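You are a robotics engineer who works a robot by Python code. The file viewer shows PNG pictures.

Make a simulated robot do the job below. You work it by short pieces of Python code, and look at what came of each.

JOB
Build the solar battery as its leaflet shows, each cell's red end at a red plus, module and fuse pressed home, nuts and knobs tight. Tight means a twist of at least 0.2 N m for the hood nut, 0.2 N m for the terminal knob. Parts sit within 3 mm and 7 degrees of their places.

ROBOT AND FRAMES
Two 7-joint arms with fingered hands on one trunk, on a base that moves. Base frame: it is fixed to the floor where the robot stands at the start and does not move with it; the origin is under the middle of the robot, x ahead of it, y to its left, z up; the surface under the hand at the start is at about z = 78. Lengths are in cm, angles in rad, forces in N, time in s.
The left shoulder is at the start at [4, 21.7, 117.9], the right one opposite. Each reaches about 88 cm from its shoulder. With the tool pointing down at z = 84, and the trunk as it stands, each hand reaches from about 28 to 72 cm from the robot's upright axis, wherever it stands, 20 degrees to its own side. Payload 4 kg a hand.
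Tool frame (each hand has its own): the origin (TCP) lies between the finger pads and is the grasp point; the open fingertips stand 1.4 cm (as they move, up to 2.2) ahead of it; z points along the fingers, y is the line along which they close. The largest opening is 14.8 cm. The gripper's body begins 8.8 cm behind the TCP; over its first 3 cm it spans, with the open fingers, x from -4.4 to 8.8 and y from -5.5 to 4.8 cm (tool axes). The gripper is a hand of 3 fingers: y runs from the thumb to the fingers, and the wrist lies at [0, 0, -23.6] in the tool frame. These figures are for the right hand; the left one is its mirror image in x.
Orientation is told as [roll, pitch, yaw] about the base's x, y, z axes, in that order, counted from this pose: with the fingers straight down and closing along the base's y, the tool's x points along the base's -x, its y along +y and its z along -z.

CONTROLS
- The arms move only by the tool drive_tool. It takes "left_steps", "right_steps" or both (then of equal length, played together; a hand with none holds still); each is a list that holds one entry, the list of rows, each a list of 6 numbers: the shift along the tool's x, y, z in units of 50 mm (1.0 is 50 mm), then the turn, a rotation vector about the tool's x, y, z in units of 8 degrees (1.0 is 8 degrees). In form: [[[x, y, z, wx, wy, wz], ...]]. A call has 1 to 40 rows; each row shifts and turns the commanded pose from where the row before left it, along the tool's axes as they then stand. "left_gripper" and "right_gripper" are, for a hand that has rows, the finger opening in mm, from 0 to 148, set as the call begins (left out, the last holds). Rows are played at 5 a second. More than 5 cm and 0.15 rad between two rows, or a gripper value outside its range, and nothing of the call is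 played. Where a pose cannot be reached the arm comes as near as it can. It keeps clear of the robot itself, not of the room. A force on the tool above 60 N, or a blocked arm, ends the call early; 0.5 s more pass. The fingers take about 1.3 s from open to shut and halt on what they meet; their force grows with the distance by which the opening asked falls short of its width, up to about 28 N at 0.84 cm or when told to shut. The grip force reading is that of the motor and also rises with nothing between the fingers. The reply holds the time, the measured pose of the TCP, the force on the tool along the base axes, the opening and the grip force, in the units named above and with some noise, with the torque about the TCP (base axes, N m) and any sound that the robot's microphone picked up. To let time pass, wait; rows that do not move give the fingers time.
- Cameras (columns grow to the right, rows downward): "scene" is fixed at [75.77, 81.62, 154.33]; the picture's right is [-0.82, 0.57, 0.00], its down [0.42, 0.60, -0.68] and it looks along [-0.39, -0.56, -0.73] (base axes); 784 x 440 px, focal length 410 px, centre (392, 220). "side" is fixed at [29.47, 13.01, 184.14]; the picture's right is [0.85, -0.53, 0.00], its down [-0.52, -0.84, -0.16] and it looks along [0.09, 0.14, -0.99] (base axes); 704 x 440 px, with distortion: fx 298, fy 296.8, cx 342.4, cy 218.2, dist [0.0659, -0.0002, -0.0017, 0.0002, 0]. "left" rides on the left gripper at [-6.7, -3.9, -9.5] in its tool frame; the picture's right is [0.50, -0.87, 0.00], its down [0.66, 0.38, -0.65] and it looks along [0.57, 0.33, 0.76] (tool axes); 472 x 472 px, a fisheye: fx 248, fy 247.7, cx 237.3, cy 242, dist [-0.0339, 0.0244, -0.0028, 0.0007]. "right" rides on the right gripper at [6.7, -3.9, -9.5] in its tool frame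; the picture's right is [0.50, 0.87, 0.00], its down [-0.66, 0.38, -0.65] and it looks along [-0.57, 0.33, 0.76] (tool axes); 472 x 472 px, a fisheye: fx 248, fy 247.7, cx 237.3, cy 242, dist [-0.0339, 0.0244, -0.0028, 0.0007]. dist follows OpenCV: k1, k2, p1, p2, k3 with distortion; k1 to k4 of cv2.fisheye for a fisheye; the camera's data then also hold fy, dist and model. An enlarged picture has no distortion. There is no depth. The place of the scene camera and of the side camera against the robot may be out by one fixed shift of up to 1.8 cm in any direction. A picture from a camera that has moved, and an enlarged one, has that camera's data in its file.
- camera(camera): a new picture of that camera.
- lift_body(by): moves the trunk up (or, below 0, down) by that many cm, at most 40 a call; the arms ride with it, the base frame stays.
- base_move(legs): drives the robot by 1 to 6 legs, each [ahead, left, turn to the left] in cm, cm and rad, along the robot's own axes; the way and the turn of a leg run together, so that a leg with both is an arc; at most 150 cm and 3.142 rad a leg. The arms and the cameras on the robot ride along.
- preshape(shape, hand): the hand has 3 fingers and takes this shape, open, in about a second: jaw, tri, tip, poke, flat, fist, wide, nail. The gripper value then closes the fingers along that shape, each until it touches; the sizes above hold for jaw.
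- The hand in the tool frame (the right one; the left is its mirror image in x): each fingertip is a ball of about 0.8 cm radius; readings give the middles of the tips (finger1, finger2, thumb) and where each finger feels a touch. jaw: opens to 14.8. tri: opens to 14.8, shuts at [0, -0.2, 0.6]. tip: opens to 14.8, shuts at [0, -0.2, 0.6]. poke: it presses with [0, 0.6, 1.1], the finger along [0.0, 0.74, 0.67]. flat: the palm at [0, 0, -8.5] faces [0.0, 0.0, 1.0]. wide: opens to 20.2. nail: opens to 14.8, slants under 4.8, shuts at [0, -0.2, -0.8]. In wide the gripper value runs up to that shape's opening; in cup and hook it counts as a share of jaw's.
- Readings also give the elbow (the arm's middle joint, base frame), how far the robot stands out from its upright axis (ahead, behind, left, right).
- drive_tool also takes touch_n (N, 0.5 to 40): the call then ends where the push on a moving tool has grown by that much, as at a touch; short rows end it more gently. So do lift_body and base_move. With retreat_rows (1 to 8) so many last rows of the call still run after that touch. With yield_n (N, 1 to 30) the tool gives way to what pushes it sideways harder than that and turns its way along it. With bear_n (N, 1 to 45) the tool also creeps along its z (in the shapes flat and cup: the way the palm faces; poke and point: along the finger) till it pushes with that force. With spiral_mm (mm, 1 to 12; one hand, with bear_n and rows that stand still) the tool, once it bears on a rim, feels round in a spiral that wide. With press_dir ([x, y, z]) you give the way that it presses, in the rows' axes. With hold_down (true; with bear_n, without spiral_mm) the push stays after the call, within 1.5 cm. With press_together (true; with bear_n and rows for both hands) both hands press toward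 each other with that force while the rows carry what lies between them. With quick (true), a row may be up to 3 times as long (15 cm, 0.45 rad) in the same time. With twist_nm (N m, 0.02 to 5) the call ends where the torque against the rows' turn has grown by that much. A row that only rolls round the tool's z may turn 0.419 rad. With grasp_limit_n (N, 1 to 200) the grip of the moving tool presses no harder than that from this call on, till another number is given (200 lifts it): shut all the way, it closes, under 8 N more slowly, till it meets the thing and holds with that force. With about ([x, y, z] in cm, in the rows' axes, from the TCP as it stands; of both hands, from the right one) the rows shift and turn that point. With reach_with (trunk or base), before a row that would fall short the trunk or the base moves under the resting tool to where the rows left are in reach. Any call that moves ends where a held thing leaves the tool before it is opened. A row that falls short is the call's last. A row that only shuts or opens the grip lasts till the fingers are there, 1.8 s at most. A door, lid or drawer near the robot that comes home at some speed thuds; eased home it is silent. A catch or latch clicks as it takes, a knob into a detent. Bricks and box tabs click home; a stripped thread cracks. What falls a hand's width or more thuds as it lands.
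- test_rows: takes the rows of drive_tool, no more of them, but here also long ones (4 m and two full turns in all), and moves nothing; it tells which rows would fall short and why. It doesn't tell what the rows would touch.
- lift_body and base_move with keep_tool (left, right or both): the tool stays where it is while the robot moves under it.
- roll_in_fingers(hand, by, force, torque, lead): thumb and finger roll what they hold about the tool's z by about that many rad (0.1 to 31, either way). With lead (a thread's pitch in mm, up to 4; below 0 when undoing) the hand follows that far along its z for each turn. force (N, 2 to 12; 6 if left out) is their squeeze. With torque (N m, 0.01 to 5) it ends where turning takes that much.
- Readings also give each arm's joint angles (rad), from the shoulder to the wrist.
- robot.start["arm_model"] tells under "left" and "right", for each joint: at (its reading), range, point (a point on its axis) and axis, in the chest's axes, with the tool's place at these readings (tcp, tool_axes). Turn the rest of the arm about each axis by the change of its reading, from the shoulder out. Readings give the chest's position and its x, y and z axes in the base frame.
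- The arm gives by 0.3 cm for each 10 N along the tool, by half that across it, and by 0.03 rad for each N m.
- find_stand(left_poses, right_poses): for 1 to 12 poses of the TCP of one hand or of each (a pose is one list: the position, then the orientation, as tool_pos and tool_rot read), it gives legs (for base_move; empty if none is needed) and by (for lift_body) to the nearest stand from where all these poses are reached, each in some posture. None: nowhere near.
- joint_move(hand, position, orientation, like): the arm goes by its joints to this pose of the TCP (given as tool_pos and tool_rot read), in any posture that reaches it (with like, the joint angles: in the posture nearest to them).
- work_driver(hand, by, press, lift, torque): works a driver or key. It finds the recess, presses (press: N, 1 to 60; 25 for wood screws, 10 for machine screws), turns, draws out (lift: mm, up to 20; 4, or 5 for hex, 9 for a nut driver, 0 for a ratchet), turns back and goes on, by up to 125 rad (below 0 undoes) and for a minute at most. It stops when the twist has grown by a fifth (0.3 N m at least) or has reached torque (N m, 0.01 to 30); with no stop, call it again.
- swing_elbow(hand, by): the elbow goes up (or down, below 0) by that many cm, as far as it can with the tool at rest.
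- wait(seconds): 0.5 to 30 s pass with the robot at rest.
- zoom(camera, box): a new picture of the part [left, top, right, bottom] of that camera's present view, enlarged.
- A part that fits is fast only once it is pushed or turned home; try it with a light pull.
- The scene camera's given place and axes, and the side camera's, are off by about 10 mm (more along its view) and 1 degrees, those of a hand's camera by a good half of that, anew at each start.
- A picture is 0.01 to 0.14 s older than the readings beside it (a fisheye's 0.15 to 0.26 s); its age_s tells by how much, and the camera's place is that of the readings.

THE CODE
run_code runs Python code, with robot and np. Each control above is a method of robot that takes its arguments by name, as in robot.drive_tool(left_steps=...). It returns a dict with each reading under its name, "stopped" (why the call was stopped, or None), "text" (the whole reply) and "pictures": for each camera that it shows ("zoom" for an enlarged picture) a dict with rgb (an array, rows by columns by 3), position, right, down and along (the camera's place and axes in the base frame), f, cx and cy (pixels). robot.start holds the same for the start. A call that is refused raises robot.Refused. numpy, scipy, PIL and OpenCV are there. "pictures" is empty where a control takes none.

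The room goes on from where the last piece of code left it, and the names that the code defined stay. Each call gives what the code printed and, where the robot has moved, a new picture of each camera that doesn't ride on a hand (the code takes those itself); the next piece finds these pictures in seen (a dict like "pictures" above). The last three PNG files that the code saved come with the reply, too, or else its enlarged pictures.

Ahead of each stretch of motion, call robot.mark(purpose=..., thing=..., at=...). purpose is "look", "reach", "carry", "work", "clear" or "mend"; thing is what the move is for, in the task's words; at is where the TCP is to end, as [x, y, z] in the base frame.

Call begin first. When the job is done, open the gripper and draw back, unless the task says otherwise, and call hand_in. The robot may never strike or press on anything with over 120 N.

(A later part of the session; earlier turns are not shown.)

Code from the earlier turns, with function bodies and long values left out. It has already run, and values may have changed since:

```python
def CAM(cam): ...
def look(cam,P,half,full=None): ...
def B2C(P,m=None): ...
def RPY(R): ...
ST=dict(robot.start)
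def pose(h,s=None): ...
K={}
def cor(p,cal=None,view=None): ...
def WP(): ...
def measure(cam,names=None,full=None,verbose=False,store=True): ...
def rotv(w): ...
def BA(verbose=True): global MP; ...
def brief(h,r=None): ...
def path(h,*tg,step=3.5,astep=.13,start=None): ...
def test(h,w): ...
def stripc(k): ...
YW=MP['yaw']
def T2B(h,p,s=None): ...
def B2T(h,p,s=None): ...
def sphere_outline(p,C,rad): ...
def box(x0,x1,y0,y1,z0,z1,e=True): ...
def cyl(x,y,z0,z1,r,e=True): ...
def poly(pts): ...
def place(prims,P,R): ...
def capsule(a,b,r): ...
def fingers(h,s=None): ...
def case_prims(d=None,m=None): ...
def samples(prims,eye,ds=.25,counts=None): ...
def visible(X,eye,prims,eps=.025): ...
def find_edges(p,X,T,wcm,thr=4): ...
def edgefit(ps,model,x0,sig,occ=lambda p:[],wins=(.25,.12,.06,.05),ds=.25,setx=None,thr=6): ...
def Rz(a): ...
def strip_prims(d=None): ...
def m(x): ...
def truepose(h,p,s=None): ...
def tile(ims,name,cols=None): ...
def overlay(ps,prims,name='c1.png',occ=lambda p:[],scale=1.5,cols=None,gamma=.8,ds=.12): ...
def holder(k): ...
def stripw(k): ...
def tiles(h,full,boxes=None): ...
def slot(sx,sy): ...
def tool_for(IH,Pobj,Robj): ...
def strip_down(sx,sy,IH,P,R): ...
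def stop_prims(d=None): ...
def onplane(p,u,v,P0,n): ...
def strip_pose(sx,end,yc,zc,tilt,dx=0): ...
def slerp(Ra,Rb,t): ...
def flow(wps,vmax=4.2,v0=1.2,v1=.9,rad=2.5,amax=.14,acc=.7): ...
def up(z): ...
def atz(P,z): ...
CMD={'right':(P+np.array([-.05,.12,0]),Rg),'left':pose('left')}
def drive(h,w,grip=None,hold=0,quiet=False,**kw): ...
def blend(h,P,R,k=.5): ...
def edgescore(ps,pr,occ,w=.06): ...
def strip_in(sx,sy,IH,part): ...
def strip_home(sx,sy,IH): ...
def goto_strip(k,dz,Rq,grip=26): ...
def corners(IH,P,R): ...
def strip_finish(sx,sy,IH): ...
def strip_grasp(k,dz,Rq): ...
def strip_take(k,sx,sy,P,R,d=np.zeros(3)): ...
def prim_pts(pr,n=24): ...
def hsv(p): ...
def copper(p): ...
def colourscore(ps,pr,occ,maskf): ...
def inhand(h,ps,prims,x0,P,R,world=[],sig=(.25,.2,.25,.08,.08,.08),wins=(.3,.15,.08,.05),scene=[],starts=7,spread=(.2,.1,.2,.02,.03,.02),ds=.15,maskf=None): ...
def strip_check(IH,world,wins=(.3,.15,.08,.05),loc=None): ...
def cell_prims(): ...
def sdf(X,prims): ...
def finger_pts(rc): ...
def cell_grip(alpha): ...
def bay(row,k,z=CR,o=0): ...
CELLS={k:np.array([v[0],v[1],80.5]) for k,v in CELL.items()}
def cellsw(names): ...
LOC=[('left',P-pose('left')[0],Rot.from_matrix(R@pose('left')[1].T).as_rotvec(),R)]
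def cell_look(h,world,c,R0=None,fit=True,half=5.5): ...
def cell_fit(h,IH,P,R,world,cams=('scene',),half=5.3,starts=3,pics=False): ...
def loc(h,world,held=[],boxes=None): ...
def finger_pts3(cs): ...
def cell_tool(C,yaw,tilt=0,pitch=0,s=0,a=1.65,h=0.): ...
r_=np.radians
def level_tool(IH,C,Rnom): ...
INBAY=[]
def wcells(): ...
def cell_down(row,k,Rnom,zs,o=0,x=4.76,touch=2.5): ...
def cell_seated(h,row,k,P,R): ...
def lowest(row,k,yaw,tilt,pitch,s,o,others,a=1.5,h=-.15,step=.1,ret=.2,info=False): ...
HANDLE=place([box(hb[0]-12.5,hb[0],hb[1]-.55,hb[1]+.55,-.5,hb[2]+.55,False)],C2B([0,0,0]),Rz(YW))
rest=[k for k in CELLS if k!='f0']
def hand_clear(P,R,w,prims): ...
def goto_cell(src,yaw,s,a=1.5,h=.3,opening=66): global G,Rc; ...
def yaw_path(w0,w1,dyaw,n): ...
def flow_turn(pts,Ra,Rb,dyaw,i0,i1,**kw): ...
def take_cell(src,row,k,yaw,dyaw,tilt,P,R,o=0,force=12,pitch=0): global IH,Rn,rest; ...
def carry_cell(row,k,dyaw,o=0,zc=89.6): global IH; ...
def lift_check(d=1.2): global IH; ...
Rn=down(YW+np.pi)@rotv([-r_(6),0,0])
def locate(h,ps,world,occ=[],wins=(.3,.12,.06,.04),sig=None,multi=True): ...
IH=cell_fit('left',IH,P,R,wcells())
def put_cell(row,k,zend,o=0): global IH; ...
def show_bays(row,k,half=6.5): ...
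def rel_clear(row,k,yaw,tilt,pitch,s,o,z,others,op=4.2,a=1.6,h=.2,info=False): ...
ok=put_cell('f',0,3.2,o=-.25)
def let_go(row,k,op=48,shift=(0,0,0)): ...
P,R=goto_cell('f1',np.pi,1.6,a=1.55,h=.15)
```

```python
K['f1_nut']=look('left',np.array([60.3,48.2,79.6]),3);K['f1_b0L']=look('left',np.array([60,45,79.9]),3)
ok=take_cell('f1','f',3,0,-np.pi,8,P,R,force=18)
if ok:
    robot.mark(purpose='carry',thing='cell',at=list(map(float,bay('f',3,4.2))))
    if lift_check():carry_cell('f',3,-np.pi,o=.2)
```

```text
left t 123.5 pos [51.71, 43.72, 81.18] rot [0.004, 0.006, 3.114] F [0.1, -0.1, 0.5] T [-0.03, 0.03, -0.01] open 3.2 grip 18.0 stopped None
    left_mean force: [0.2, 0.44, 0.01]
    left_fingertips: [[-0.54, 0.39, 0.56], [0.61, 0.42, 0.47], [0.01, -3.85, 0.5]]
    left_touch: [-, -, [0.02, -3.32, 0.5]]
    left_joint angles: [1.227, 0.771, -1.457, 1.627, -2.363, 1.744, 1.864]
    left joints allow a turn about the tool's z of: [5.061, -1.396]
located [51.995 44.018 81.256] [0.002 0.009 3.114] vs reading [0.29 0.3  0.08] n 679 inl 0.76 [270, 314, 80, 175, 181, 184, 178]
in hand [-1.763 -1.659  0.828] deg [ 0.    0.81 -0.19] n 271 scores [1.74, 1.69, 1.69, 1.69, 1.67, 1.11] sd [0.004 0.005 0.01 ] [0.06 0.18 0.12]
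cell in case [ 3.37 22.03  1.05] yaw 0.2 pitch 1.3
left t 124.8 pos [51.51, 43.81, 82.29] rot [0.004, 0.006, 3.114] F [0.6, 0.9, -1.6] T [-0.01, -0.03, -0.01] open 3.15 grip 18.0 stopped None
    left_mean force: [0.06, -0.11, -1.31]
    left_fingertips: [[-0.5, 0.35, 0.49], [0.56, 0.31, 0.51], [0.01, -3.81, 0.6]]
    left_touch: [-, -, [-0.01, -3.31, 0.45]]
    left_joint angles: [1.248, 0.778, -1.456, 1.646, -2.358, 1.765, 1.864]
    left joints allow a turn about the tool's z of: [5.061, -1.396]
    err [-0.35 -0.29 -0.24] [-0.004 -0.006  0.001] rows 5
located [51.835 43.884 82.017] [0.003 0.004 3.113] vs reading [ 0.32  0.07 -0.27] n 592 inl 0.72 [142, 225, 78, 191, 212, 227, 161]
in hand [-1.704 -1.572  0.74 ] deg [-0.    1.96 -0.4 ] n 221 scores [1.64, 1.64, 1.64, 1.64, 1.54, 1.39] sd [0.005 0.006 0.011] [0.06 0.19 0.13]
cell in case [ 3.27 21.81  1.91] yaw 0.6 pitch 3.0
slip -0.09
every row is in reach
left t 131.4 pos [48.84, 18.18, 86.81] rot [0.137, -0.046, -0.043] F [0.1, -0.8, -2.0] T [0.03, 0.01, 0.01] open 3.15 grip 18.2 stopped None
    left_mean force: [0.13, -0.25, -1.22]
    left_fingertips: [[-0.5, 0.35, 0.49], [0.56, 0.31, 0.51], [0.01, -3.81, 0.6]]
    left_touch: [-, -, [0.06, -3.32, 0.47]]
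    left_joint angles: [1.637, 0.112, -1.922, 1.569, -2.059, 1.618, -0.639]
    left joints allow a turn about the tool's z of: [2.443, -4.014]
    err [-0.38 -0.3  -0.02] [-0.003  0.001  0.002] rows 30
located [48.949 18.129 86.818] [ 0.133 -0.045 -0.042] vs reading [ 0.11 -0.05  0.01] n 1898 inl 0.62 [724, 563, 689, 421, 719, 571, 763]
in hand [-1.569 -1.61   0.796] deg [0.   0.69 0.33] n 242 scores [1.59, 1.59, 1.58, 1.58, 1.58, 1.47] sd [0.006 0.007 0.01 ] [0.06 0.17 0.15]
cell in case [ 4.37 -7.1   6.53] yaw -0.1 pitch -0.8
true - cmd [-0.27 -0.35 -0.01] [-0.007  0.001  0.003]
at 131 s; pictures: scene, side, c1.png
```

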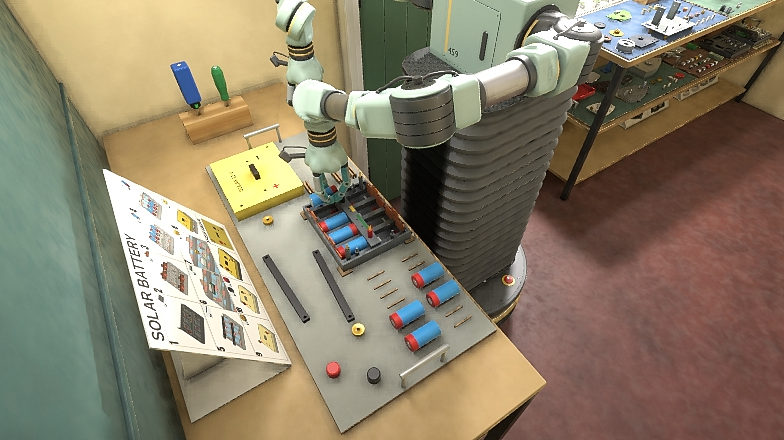

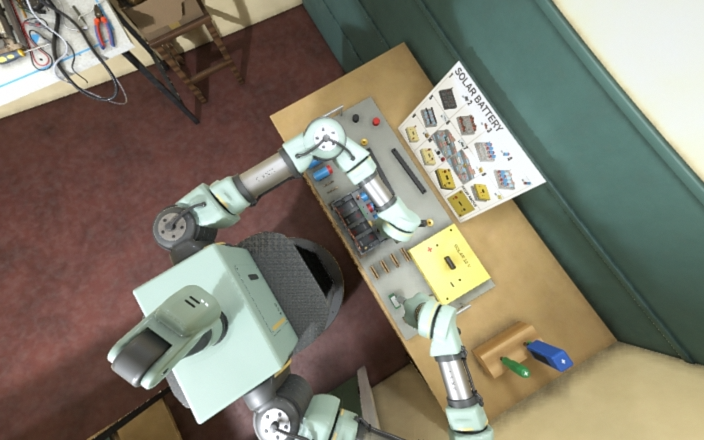

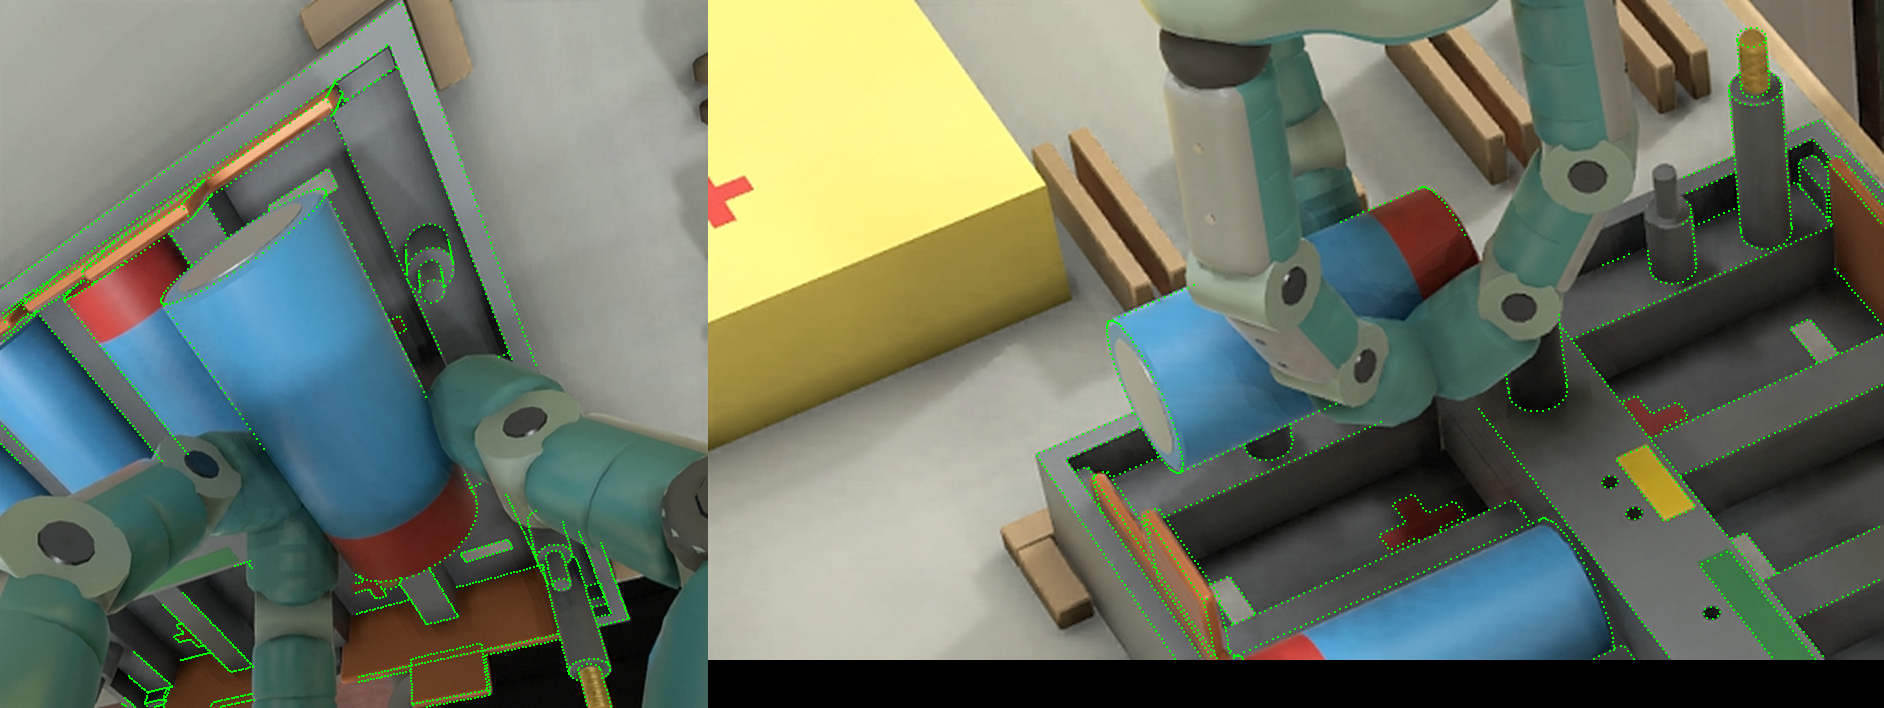

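```python
P,R=LOC[-1][4],LOC[-1][3];blend('left',P,R,.6)
cell_down('f',3,Rn,[6.0,5.4,5.0],.2)
P,R=loc('left',wcells(),(cell_prims(),IH));IH=cell_fit('left',IH,P,R,wcells());blend('left',P,R,.6)
```

```text
true - cmd [-0.11 -0.14 -0.01] [-0.003  0.001  0.001]
left t 132.7 pos [49.33, 18.39, 85.19] rot [0.14, -0.058, -0.045] F [0.6, 0.2, -1.5] T [0.02, -0.02, 0.03] open 3.15 grip 18.6 stopped None
    left_fingertips: [[-0.5, 0.35, 0.49], [0.56, 0.31, 0.51], [0.01, -3.81, 0.6]]
    left_touch: [-, -, [0.08, -3.29, 0.5]]
    left_joint angles: [1.609, 0.112, -1.939, 1.555, -2.086, 1.593, -0.628]
    left joints allow a turn about the tool's z of: [2.443, -4.014]
    err [-0.   -0.11 -0.09] [ 0.     0.001 -0.004] rows 3
located [49.451 18.476 85.269] [ 0.137 -0.058 -0.044] vs reading [0.12 0.09 0.08] n 1786 inl 0.66 [700, 367, 725, 458, 699, 500, 704]
in hand [-1.423 -1.566  0.823] deg [-0.    0.5  -0.91] n 220 scores [1.59, 1.57, 1.57, 1.57, 1.45, 1.35] sd [0.006 0.006 0.01 ] [0.06 0.18 0.14]
cell in case [ 4.73 -6.69  4.96] yaw 0.8 pitch -0.5
true - cmd [ 0.12 -0.03 -0.01] [-0.003  0.002 -0.003]
at 133 s; pictures: scene, side, c1.png
```

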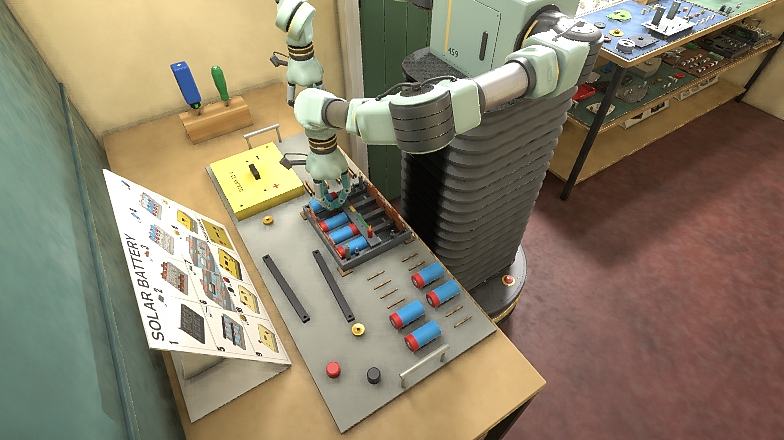

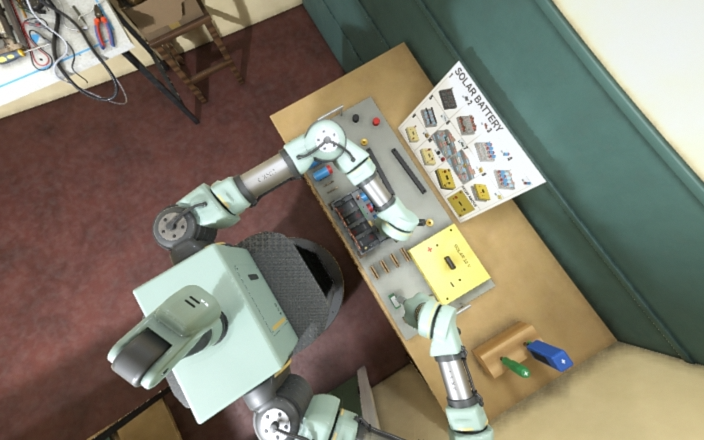

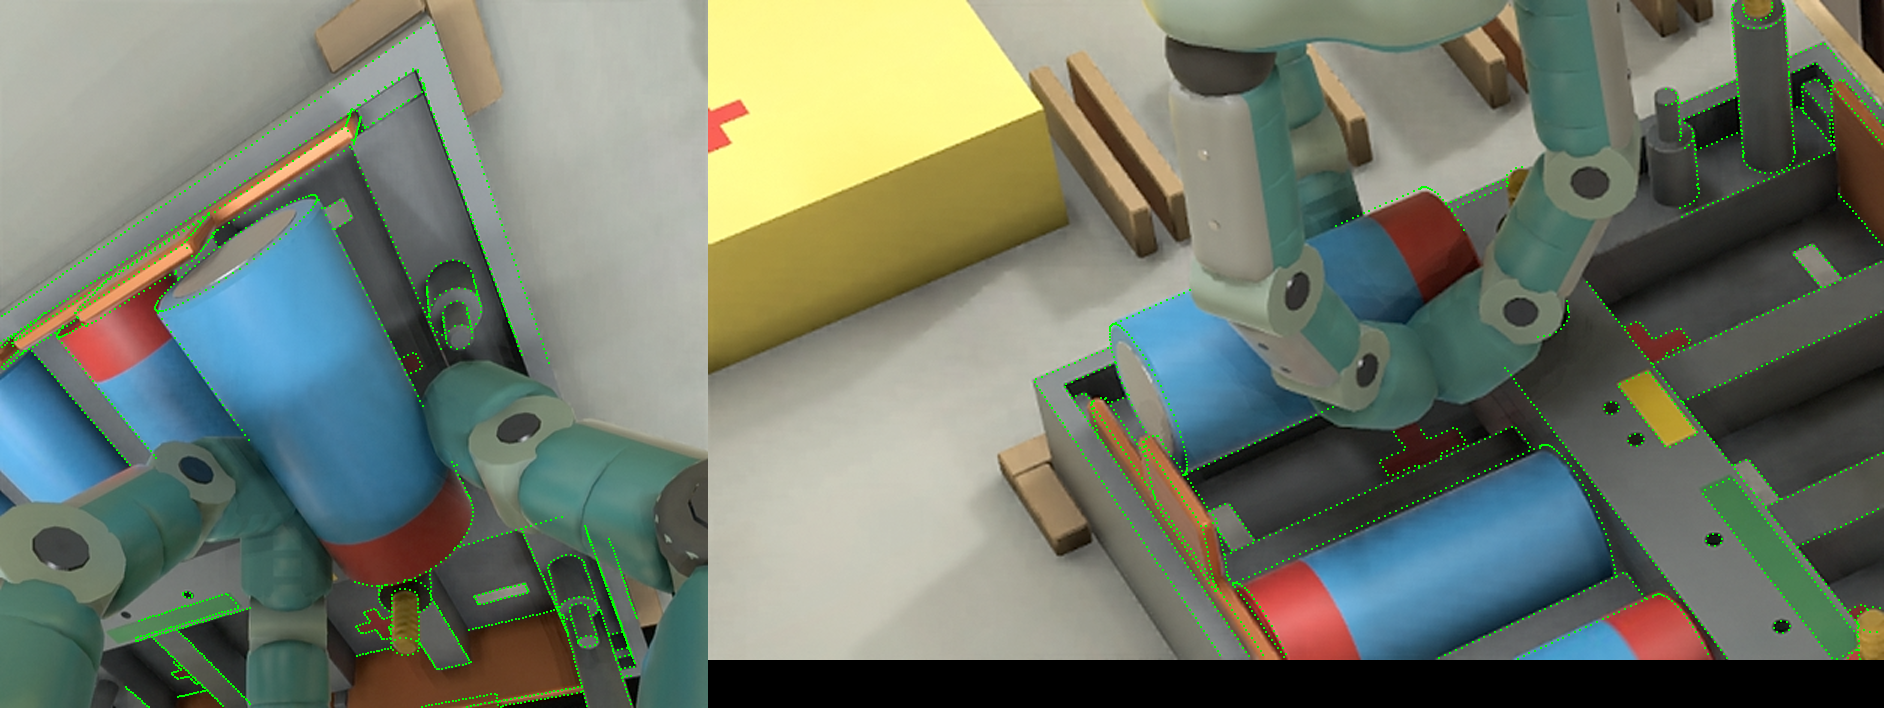

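```python
for i in range(3):
    f=robot.camera(camera='left');p=f['pictures']['left'];print(p['position'],f.get('left_tool_pos'))
```

```text
[55.18 13.02 94.24] None
[55.18 13.02 94.24] None
[55.18 13.02 94.24] None
at 133 s; pictures: none, as the robot has not moved
```

```python
def camrel(h):
    p=CAM(h);P,R=pose(h);print('cam in tool',(R.T@(p['position']-P)).round(3),(R.T@p['along']).round(4))
camrel('left')
C,Q=CMD['left'];CMD['left']=(C+[.04,0,0],Q)
def put_cell(row,k,zend,o=0):
    global IH
    z0=B2C(CMD['left'][0]+CMD['left'][1]@IH[0])[2]
    zs=[z for z in(5.6,4.9,4.3,3.7,3.2,2.8) if z0-.3>z>zend+.2]+[zend+.12,zend]
    cell_down(row,k,Rn,zs,o)
    P,R=loc('left',wcells(),(cell_prims(),IH));IH=cell_fit('left',IH,P,R,wcells());blend('left',P,R,.7)
    c=B2C(P+R@IH[0]);d=c-B2C(bay(row,k,zend,o));print('off',d.round(2))
    for t in ST['left_fingertips']:print('  tip',B2C(P+R@np.array(t)).round(2))
    camrel('left')
    return abs(d[0])<.17 and abs(d[1])<.25 and d[2]<.45
print(put_cell('f',3,3.2,.2))
```

```text
cam in tool [-6.6   -3.84  -9.309] [0.567 0.328 0.756]
left t 134.1 pos [49.38, 18.57, 83.26] rot [0.146, -0.064, -0.059] F [-0.2, 0.3, -0.3] T [0.04, 0.02, -0.01] open 3.15 grip 18.5 stopped None
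    left_fingertips: [[-0.5, 0.35, 0.49], [0.56, 0.31, 0.51], [0.01, -3.81, 0.6]]
    left_touch: [-, -, [0.02, -3.24, 0.59]]
    left_joint angles: [1.58, 0.105, -1.958, 1.543, -2.11, 1.566, -0.623]
    left joints allow a turn about the tool's z of: [2.443, -4.014]
    err [-0.12  0.1  -0.24] [ 0.005  0.001 -0.001] rows 4
located [49.482 18.582 83.393] [ 0.142 -0.063 -0.059] vs reading [0.1  0.01 0.13] n 1608 inl 0.7 [663, 380, 651, 451, 508, 503, 672]
in hand [-1.46  -1.635  0.739] deg [-0.    0.26 -0.21] n 188 scores [1.63, 1.61, 1.6, 1.6, 1.6, 1.41] sd [0.007 0.006 0.01 ] [0.06 0.17 0.14]
cell in case [ 4.77 -6.68  3.16] yaw 0.2 pitch -0.4
true - cmd [-0.01  0.11 -0.1 ] [ 0.002  0.002 -0.   ]
off [ 0.01  0.03 -0.04]
  tip [ 3.84 -4.72  3.63]
  tip [ 2.78 -4.72  3.54]
  tip [ 3.25 -8.8   2.9 ]
cam in tool [-6.646 -3.918 -9.453] [0.565 0.327 0.758]
True
at 134 s; pictures: scene, side, c1.png
```

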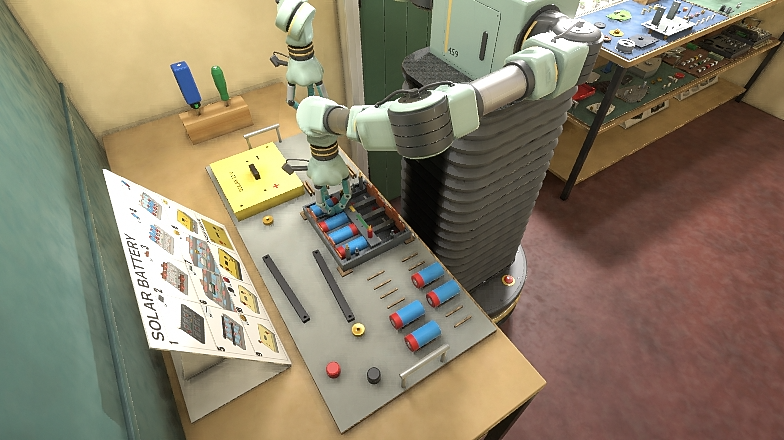

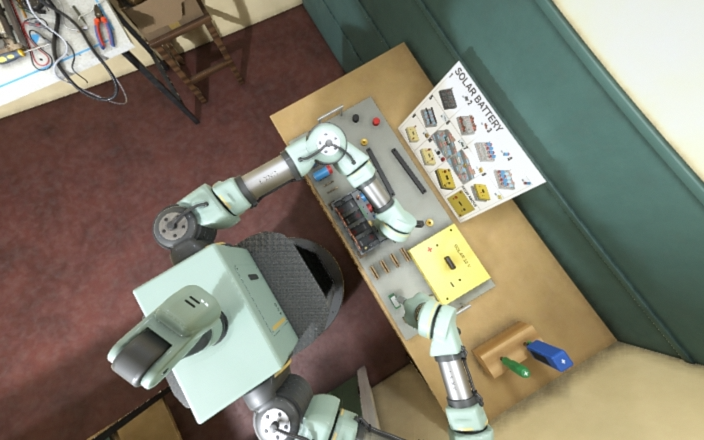

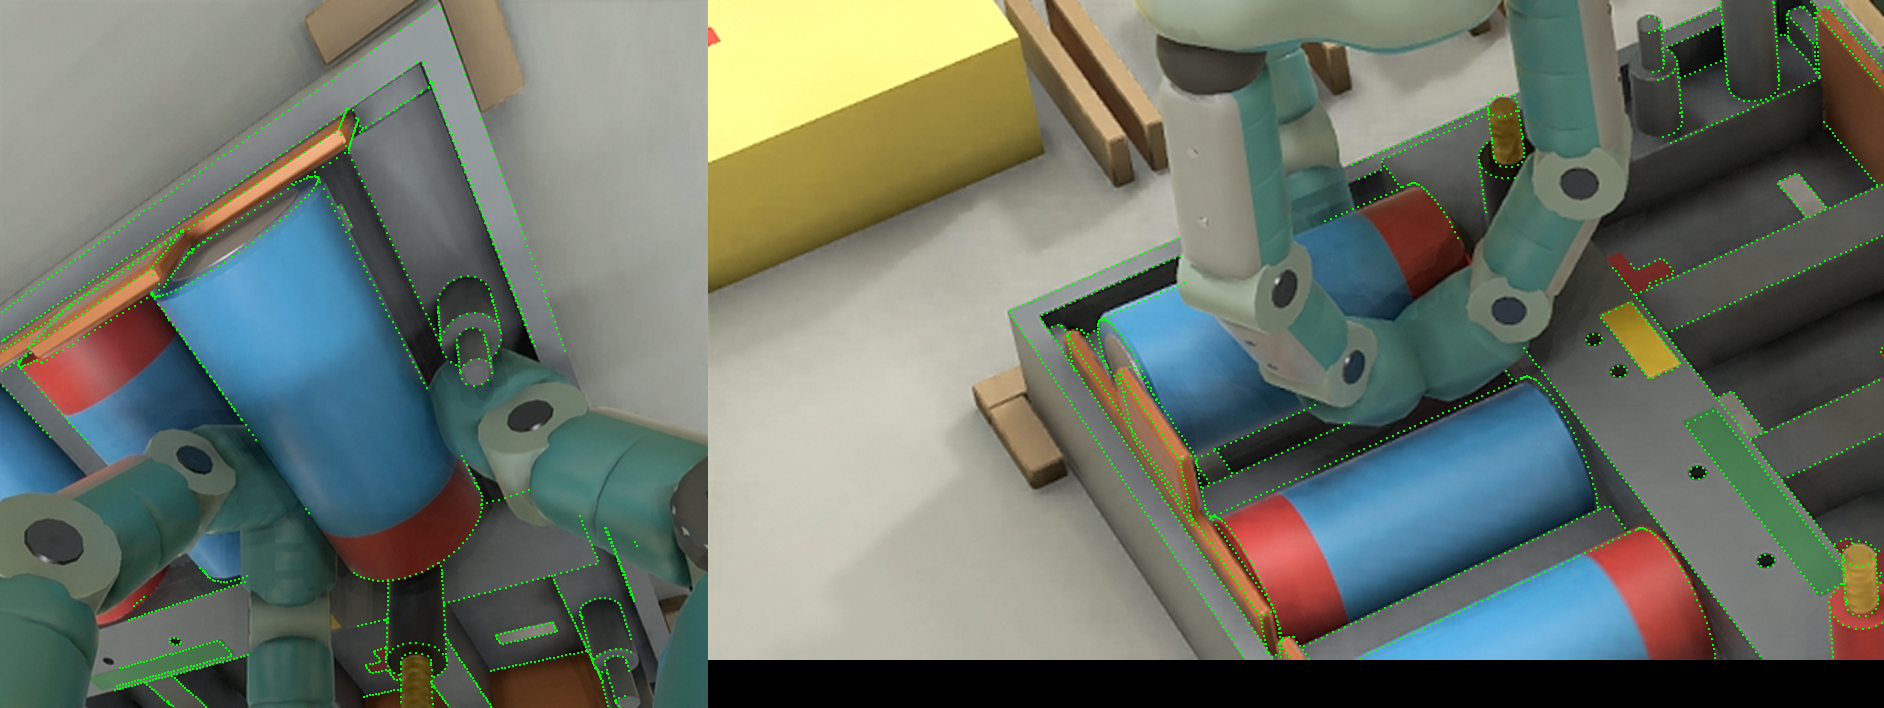

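```python
def mount(h):
    s=1 if h=='left' else -1;e=r_(40.75)
    al=np.array([s*.866*np.sin(e),.5*np.sin(e),np.cos(e)]);rt=np.array([.5,-s*.866,0]);rt/=np.linalg.norm(rt);al/=np.linalg.norm(al)
    return np.array([-s*6.69,-3.88,-9.47]),np.stack([rt,np.cross(al,rt),al],1)
def campose(h,p):
    cor(p);m,M=mount(h);R=p['R0']@M.T;return np.array(p['position'])-R@m,R
def truepose(h,p,s=None):
    P,R=campose(h,p);a=cor(p);b=cor(p,view={})
    Ra=np.stack([a['right'],a['down'],a['along']],1);Rb=np.stack([b['right'],b['down'],b['along']],1);D=Ra@Rb.T
    return a['position']+D@(P-b['position']),D@R
for h in('left','right'):
    P,R=campose(h,CAM(h));print(h,P.round(2),RPY(R).round(4),ST[h+'_tool_pos'],ST[h+'_tool_rot'])
P,R=let_go('f',3,46,(0,-.1,0))
```

```text
left [49.34 18.54 83.23] [ 0.146 -0.065 -0.059] [49.38, 18.57, 83.26] [0.146, -0.064, -0.059]
right [40.49 -6.95 94.05] [-0.002 -0.005  1.54 ] [40.61, -6.84, 93.8] [-0.002, -0.003, 1.54]
left t 136.7 pos [49.44, 18.45, 85.08] rot [0.145, -0.066, -0.06] F [0.0, -0.3, 0.5] T [-0.01, -0.02, 0.04] open 4.49 grip 0.2 stopped None
    left_fingertips: [[-2.62, 1.51, 0.61], [2.66, 1.5, 0.65], [0.01, -3.09, 0.65]]
    left_joint angles: [1.613, 0.108, -1.946, 1.562, -2.091, 1.587, -0.628]
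    left joints allow a turn about the tool's z of: [2.443, -4.014]
    err [-0.04  0.   -0.04] [ 0.003 -0.002 -0.001] rows 6
located [49.409 18.433 84.714] [ 0.143 -0.064 -0.059] vs reading [-0.03 -0.02 -0.37] n 1997 inl 0.68 [705, 365, 744, 280, 811, 579, 477]
at 137 s; pictures: scene, side, c1.png
```

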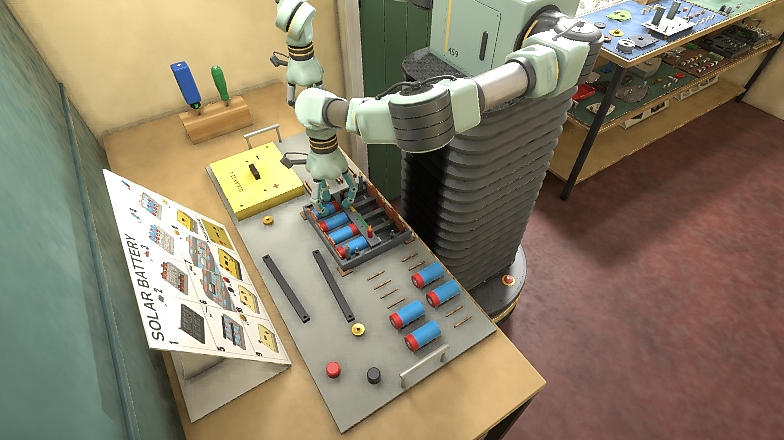

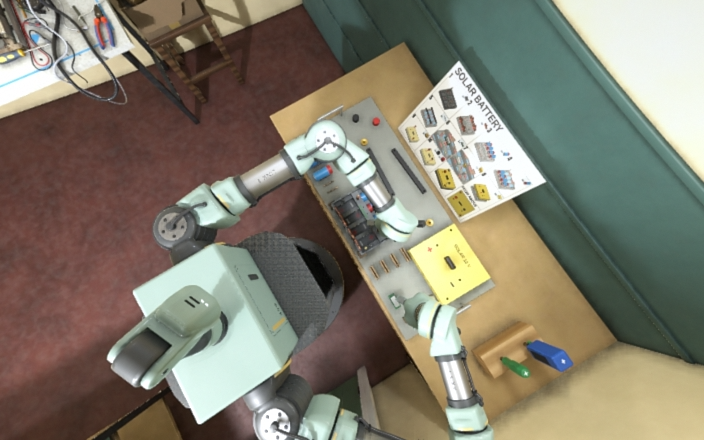

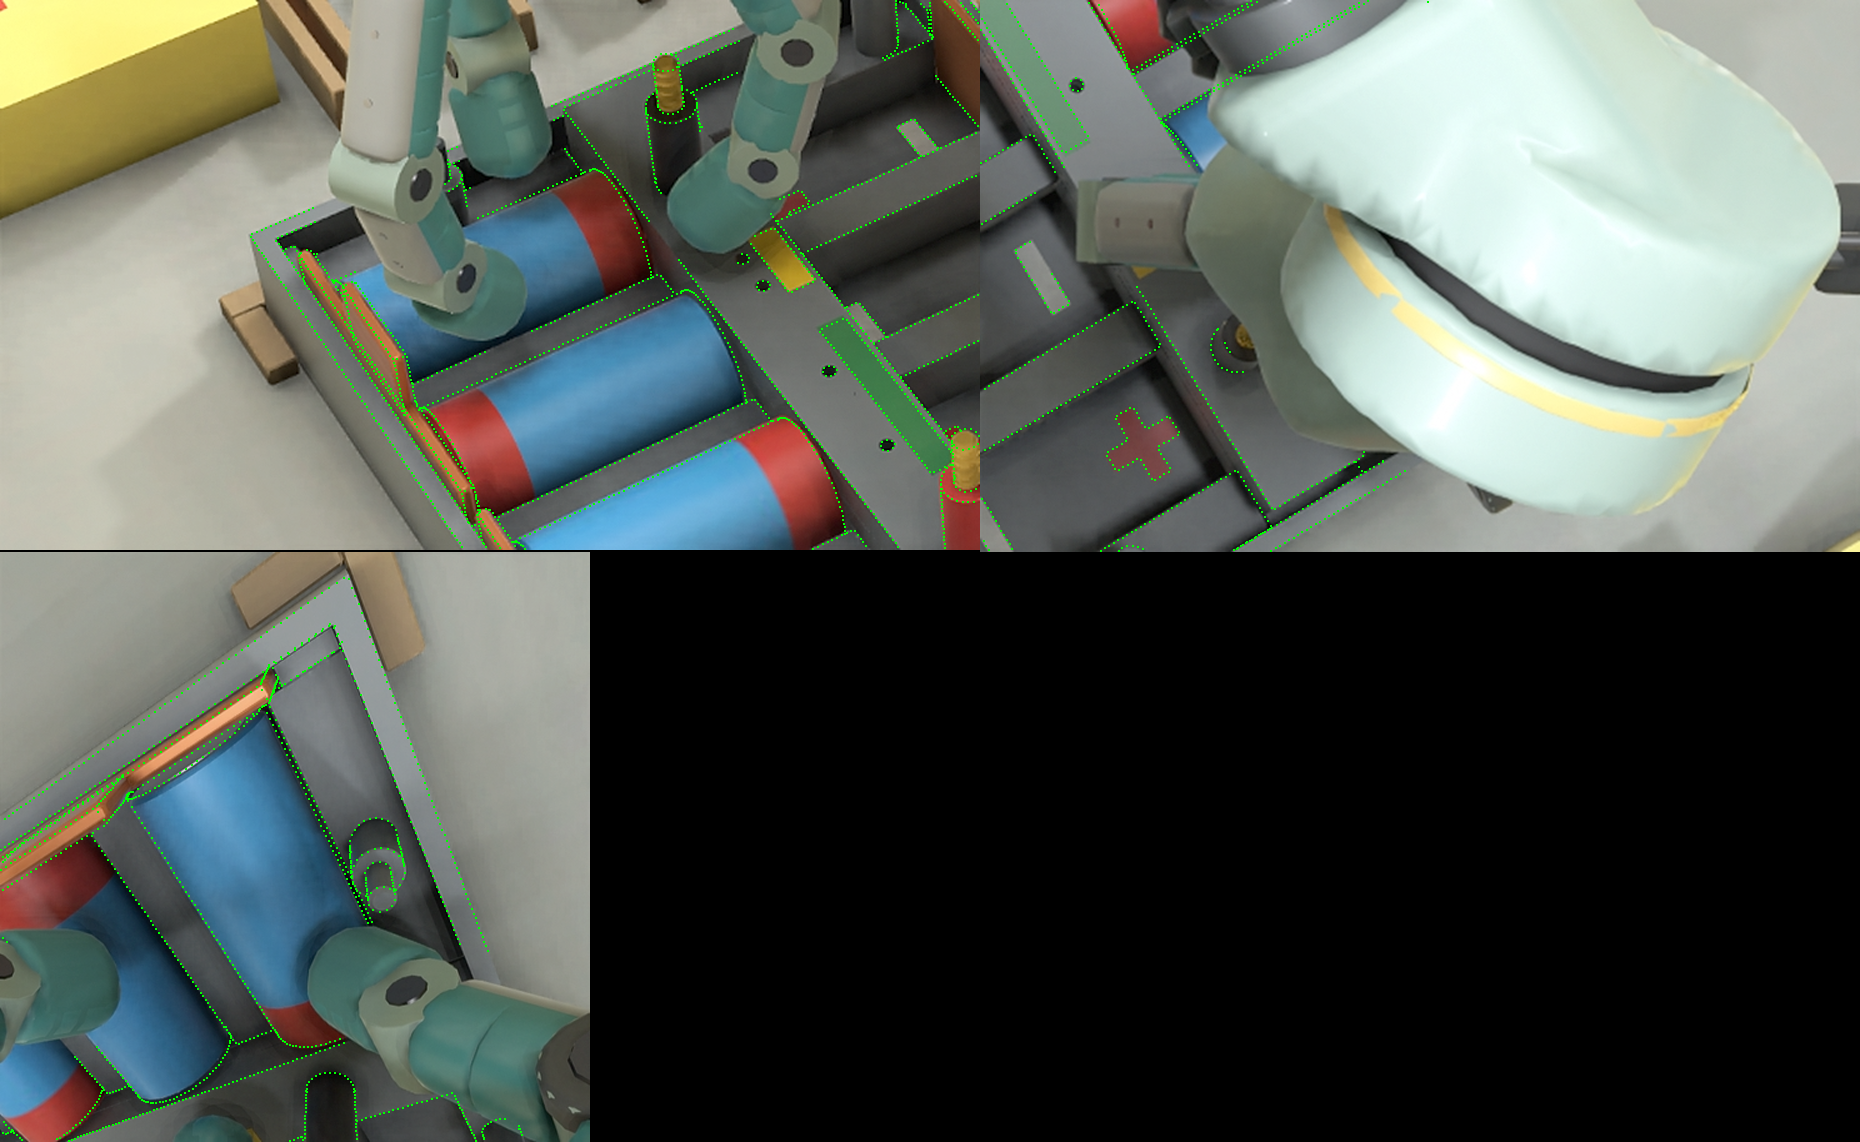

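```python
blend('left',P,R,.3)
print(HANDLE,rest,CELLS['f3'])
for yaw in(0,np.pi):
  for s in(1.6,0,-1.6):
    print(yaw,s,[[hand_clear(*cell_tool(CELLS['f3'],yaw,r_(t),0,s,1.55,.15),w,HANDLE) for t in(-16,-8,0,8,16)] for w in(6.0,6.6)])
a=look('scene',np.array([53,59,81.]),8);b=look('side',np.array([53,59,81.]),8)
overlay([a,b],HANDLE+cellsw(rest),scale=1.25)
```

```text
true - cmd [-0.07 -0.02 -0.41] [ 0.001 -0.    -0.001]
[('box', array([53.566, 62.247, 82.072]), array([6.25 , 0.55 , 3.213]), array([[ 1.   ,  0.028,  0.   ],
       [-0.028,  1.   ,  0.   ],
       [ 0.   ,  0.   ,  1.   ]]), False)] ['n1', 'n2', 'f2', 'f3'] [50.599 56.697 80.5  ]
0 1.6 [[-1.37, -1.01, -0.44, 0.26, 0.81], [-1.36, -1.1, -0.52, 0.2, 0.66]]
0 0 [[-1.37, -1.01, -0.44, 0.26, 0.81], [-1.36, -1.1, -0.52, 0.2, 0.66]]
0 -1.6 [[-1.37, -1.01, -0.44, 0.26, 0.81], [-1.36, -1.1, -0.52, 0.2, 0.66]]
3.141592653589793 1.6 [[1.09, 0.27, -0.43, -1.0, -1.38], [0.96, 0.16, -0.58, -1.17, -1.33]]
3.141592653589793 0 [[1.09, 0.27, -0.43, -1.0, -1.38], [0.96, 0.16, -0.58, -1.17, -1.33]]
3.141592653589793 -1.6 [[1.09, 0.27, -0.43, -1.0, -1.38], [0.96, 0.16, -0.58, -1.17, -1.33]]
at 137 s; pictures: c1.png
```

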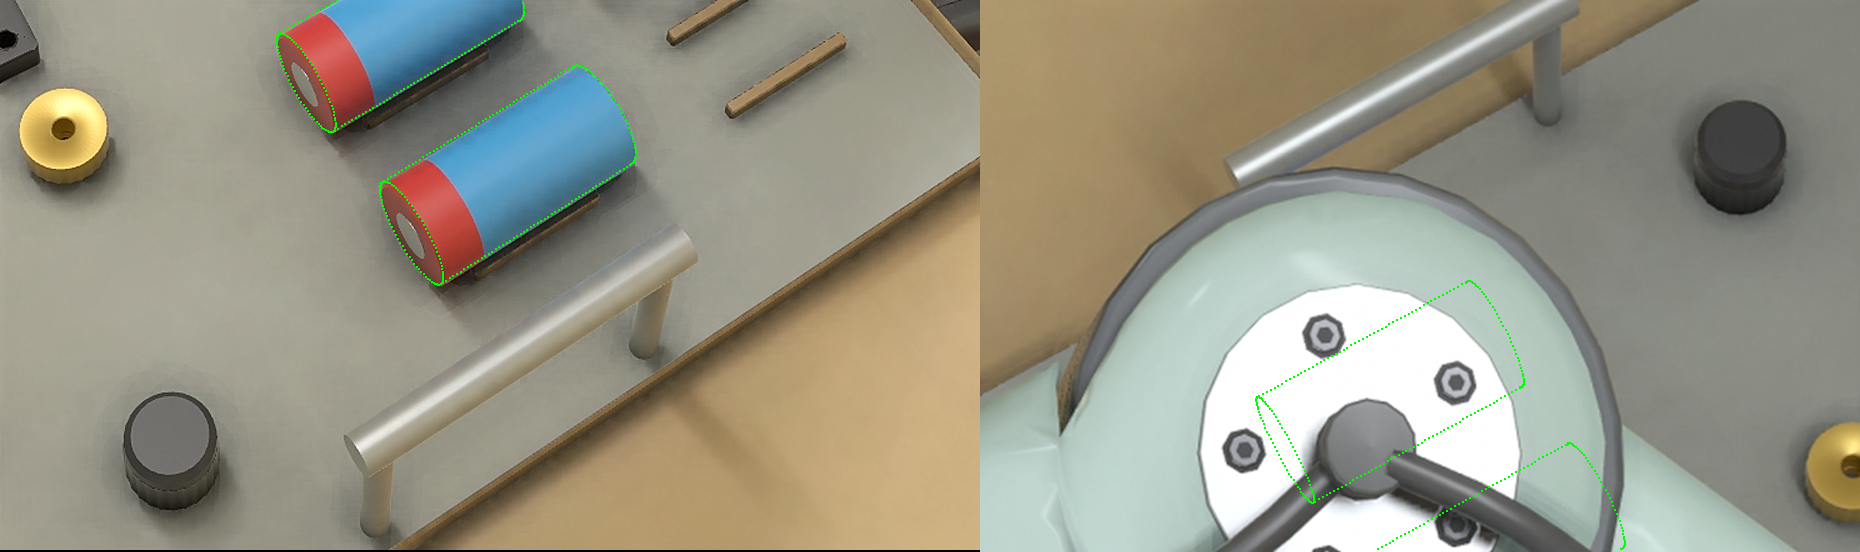

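```python
print('n3',[lowest('n',3,0,r_(t),0,1.6,.2,[],1.6,.2) for t in(0,4,8,12)],rel_clear('n',3,0,r_(8),0,1.6,.2,3.2,[],4.6))
print('n0',[lowest('n',0,np.pi,r_(t),0,1.6,-.2,[],1.6,.2) for t in(0,4,8,12)],rel_clear('n',0,np.pi,r_(8),0,1.6,-.2,3.2,[],4.6))
for o in(-.2,0,.2):print('n2',o,[lowest('n',2,0,r_(t),0,0,o,[('n',3)],1.6,.2) for t in(-10,-5,0,5,10)])
for o in(-.2,0,.2):print('n1',o,[lowest('n',1,0,r_(t),0,0,o,[('n',2),('n',0)],1.6,.2) for t in(-10,-5,0,5,10)])
for s in(1.6,):
    G_,R_=cell_tool(CELLS['n2'],0,0,0,s,1.55,.15);print(hand_clear(G_,R_,6.6,cellsw(['n1','f2','f3'])+HANDLE))
```

```text
n3 [1.83, 1.63, 1.43, 1.53] [0.25, -0.14, -0.38]
n0 [1.73, 1.63, 1.43, 1.53] [0.26, -0.14, -0.38]
n2 -0.2 [1.03, 1.23, 1.43, 1.73, 1.93]
n2 0 [1.1, 0.9, 1.2, 1.4, 1.7]
n2 0.2 [1.03, 0.83, 0.83, 1.13, 1.33]
n1 -0.2 [1.33, 1.23, 1.43, 1.73, 1.93]
n1 0 [1.6, 1.4, 1.2, 1.4, 1.7]
n1 0.2 [1.83, 1.63, 1.43, 1.13, 1.33]
-0.56
at 137 s; pictures: none, as the robot has not moved
```

```python
P,R=goto_cell('n2',0,-1.6,a=1.55,h=.2)
```

```text
clear of others 0.09 of it 0.34
every row is in reach
left t 141.4 pos [39.53, 53.1, 81.36] rot [0.0, -0.002, -0.033] F [0.1, 0.0, 0.3] T [-0.01, -0.02, -0.01] open 6.71 grip 0.1 stopped None
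    left_fingertips: [[-3.58, 2.03, 0.54], [3.61, 2.08, 0.69], [0.02, -4.09, 0.6]]
    left_joint angles: [1.616, 1.133, -2.087, 2.026, -2.161, 1.339, -1.042]
    left joints allow a turn about the tool's z of: [2.094, -4.189]
    err [-0.16  0.04 -0.02] [-0.    -0.002 -0.005] rows 13
located [39.569 53.166 81.327] [-0.    -0.003 -0.034] vs reading [ 0.04  0.07 -0.03] n 555 inl 0.82 [243, 233, 228, 236, 178, 212, 184]
true - cmd [-0.13  0.11 -0.05] [-0.    -0.003 -0.006]
cell in tool [-1.735 -1.646  0.832] aim [-1.6  -1.55  0.88]
at 141 s; pictures: scene, side, c1.png
```

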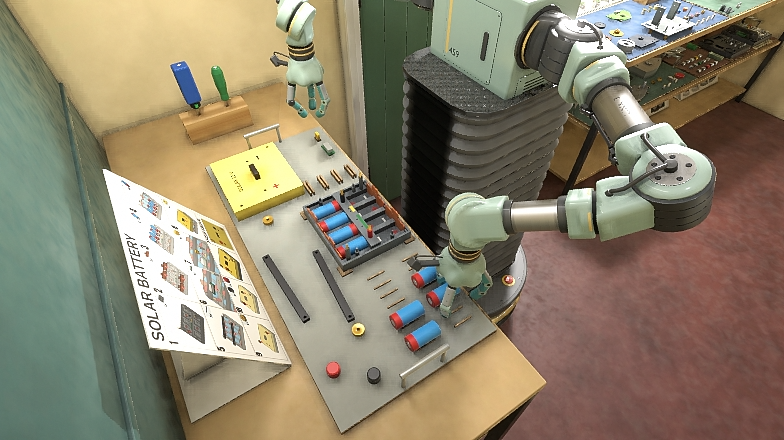

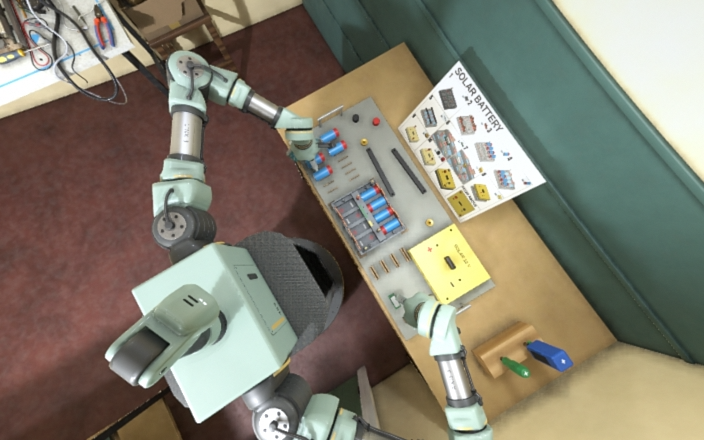

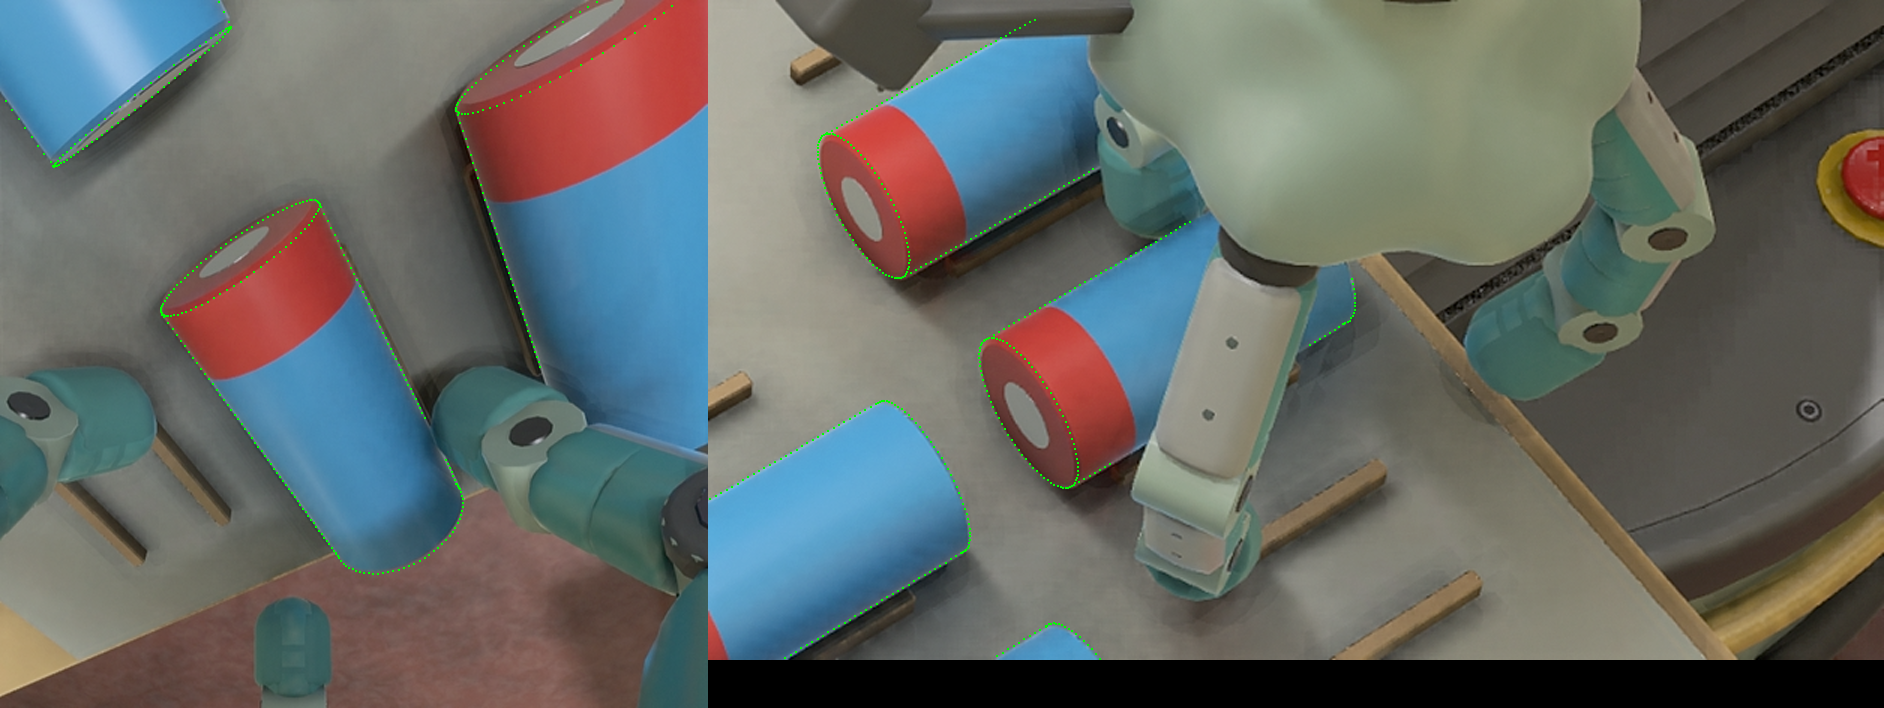

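```python
def carry_cell(row,k,dyaw,o=0,zc=89.6):
    global IH
    Tg,Rt=level_tool(IH,bay(row,k,6.6,o),Rn);C,Q=CMD['left'];b=np.sign(dyaw)*np.array([.2,.25,0])
    robot.mark(purpose='carry',thing='cell',at=list(map(float,Tg-up(3.4))))
    pts=[C,atz(C,84.6),atz(C,zc-1),atz(Tg-b,zc+.6),Tg-b]
    pts[2]=pts[2]+(pts[3]-pts[2])*np.array([.08,.08,0])
    w=flow_turn(pts,Q,Rt,dyaw,2 if dyaw else 1,3,v0=.5,v1=.7,vmax=3.6,rad=2)
    if not test('left',w):return
    drive('left',w,hold=2);CMD['left']=(CMD['left'][0]+b,CMD['left'][1])
    P,R=loc('left',wcells(),(cell_prims(),IH));IH=cell_fit('left',IH,P,R,wcells());blend('left',P,R,.7)
ok=take_cell('n2','n',0,np.pi,np.pi,8,P,R,force=18)
if ok:
    robot.mark(purpose='carry',thing='cell',at=list(map(float,bay('n',0,4.2))))
    if lift_check():carry_cell('n',0,np.pi,o=-.2)
```

```text
left t 144.5 pos [39.65, 53.1, 81.42] rot [0.002, 0.0, -0.026] F [-0.6, 0.5, 0.4] T [0.02, -0.01, -0.01] open 3.25 grip 17.4 stopped None
    left_mean force: [0.01, -0.27, -0.18]
    left_fingertips: [[-0.75, 0.44, 0.44], [0.54, 0.47, 0.53], [0.07, -3.88, 0.58]]
    left_touch: [-, [0.24, 0.18, 0.48], [-0.02, -3.34, 0.55]]
    left_joint angles: [1.616, 1.129, -2.086, 2.025, -2.157, 1.342, -1.035]
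    left joints allow a turn about the tool's z of: [2.094, -4.189]
located [39.631 53.076 81.44 ] [-0.001 -0.001 -0.025] vs reading [-0.02 -0.02  0.02] n 362 inl 0.84 [161, 171, 151, 156, 129, 165, 152]
in hand [-1.668 -1.606  0.991] deg [-0.   -0.14 -0.1 ] n 226 scores [1.71, 1.71, 1.71, 1.7, 1.45, 1.36] sd [0.007 0.005 0.011] [0.06 0.16 0.11]
cell in case [-5.81 27.49  1.09] yaw 0.3 pitch 0.2
left t 145.7 pos [39.75, 52.86, 82.69] rot [0.002, -0.002, -0.026] F [0.1, -0.4, -1.4] T [0.02, 0.01, 0.02] open 3.23 grip 17.9 stopped None
    left_mean force: [-0.25, -0.05, -1.74]
    left_fingertips: [[-0.6, 0.37, 0.41], [0.39, 0.39, 0.47], [0.05, -3.69, 0.52]]
    left_touch: [-, -, [-0.06, -3.19, 0.52]]
    left_joint angles: [1.644, 1.136, -2.079, 2.042, -2.149, 1.375, -1.047]
    left joints allow a turn about the tool's z of: [2.094, -4.189]
    err [ 0.06 -0.2   0.11] [ 0.002 -0.002  0.002] rows 5
located [39.607 52.968 82.5  ] [-0.002 -0.001 -0.025] vs reading [-0.14  0.11 -0.19] n 401 inl 0.86 [182, 128, 174, 167, 169, 166, 167]
in hand [-1.734 -1.587  0.923] deg [0.   2.74 1.27] n 230 scores [1.63, 1.63, 1.63, 1.63, 1.61, 1.6] sd [0.007 0.005 0.013] [0.06 0.18 0.13]
cell in case [-5.76 27.4   2.22] yaw -1.0 pitch -2.5
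slip -0.07
every row is in reach
left t 151.9 pos [43.47, 28.69, 87.16] rot [0.135, -0.048, 3.127] F [0.5, -0.3, -1.6] T [-0.02, -0.04, -0.02] open 3.23 grip 18.2 stopped None
    left_mean force: [0.39, -0.05, -1.73]
    left_fingertips: [[-0.6, 0.37, 0.41], [0.39, 0.39, 0.47], [0.05, -3.69, 0.52]]
    left_touch: [-, -, [0.01, -3.3, 0.48]]
    left_joint angles: [1.306, 0.62, -1.45, 1.965, -2.276, 1.813, 2.32]
    left joints allow a turn about the tool's z of: [5.585, -1.047]
    err [ 0.16 -0.21  0.15] [ 0.004  0.    -0.   ] rows 30
located [43.574 29.004 87.178] [ 0.134 -0.047  3.128] vs reading [0.1  0.31 0.02] n 2197 inl 0.62 [452, 848, 337, 426, 291, 437, 339]
in hand [-1.733 -1.593  1.145] deg [-0.    3.28 -0.28] n 248 scores [1.65, 1.64, 1.64, 1.59, 1.59, 1.58] sd [0.005 0.007 0.013] [0.06 0.17 0.12]
cell in case [-4.7   6.54  6.55] yaw 0.8 pitch 3.3
true - cmd [ 0.07 -0.15  0.17] [ 0.005 -0.001  0.001]
at 152 s; pictures: scene, side, c1.png
```

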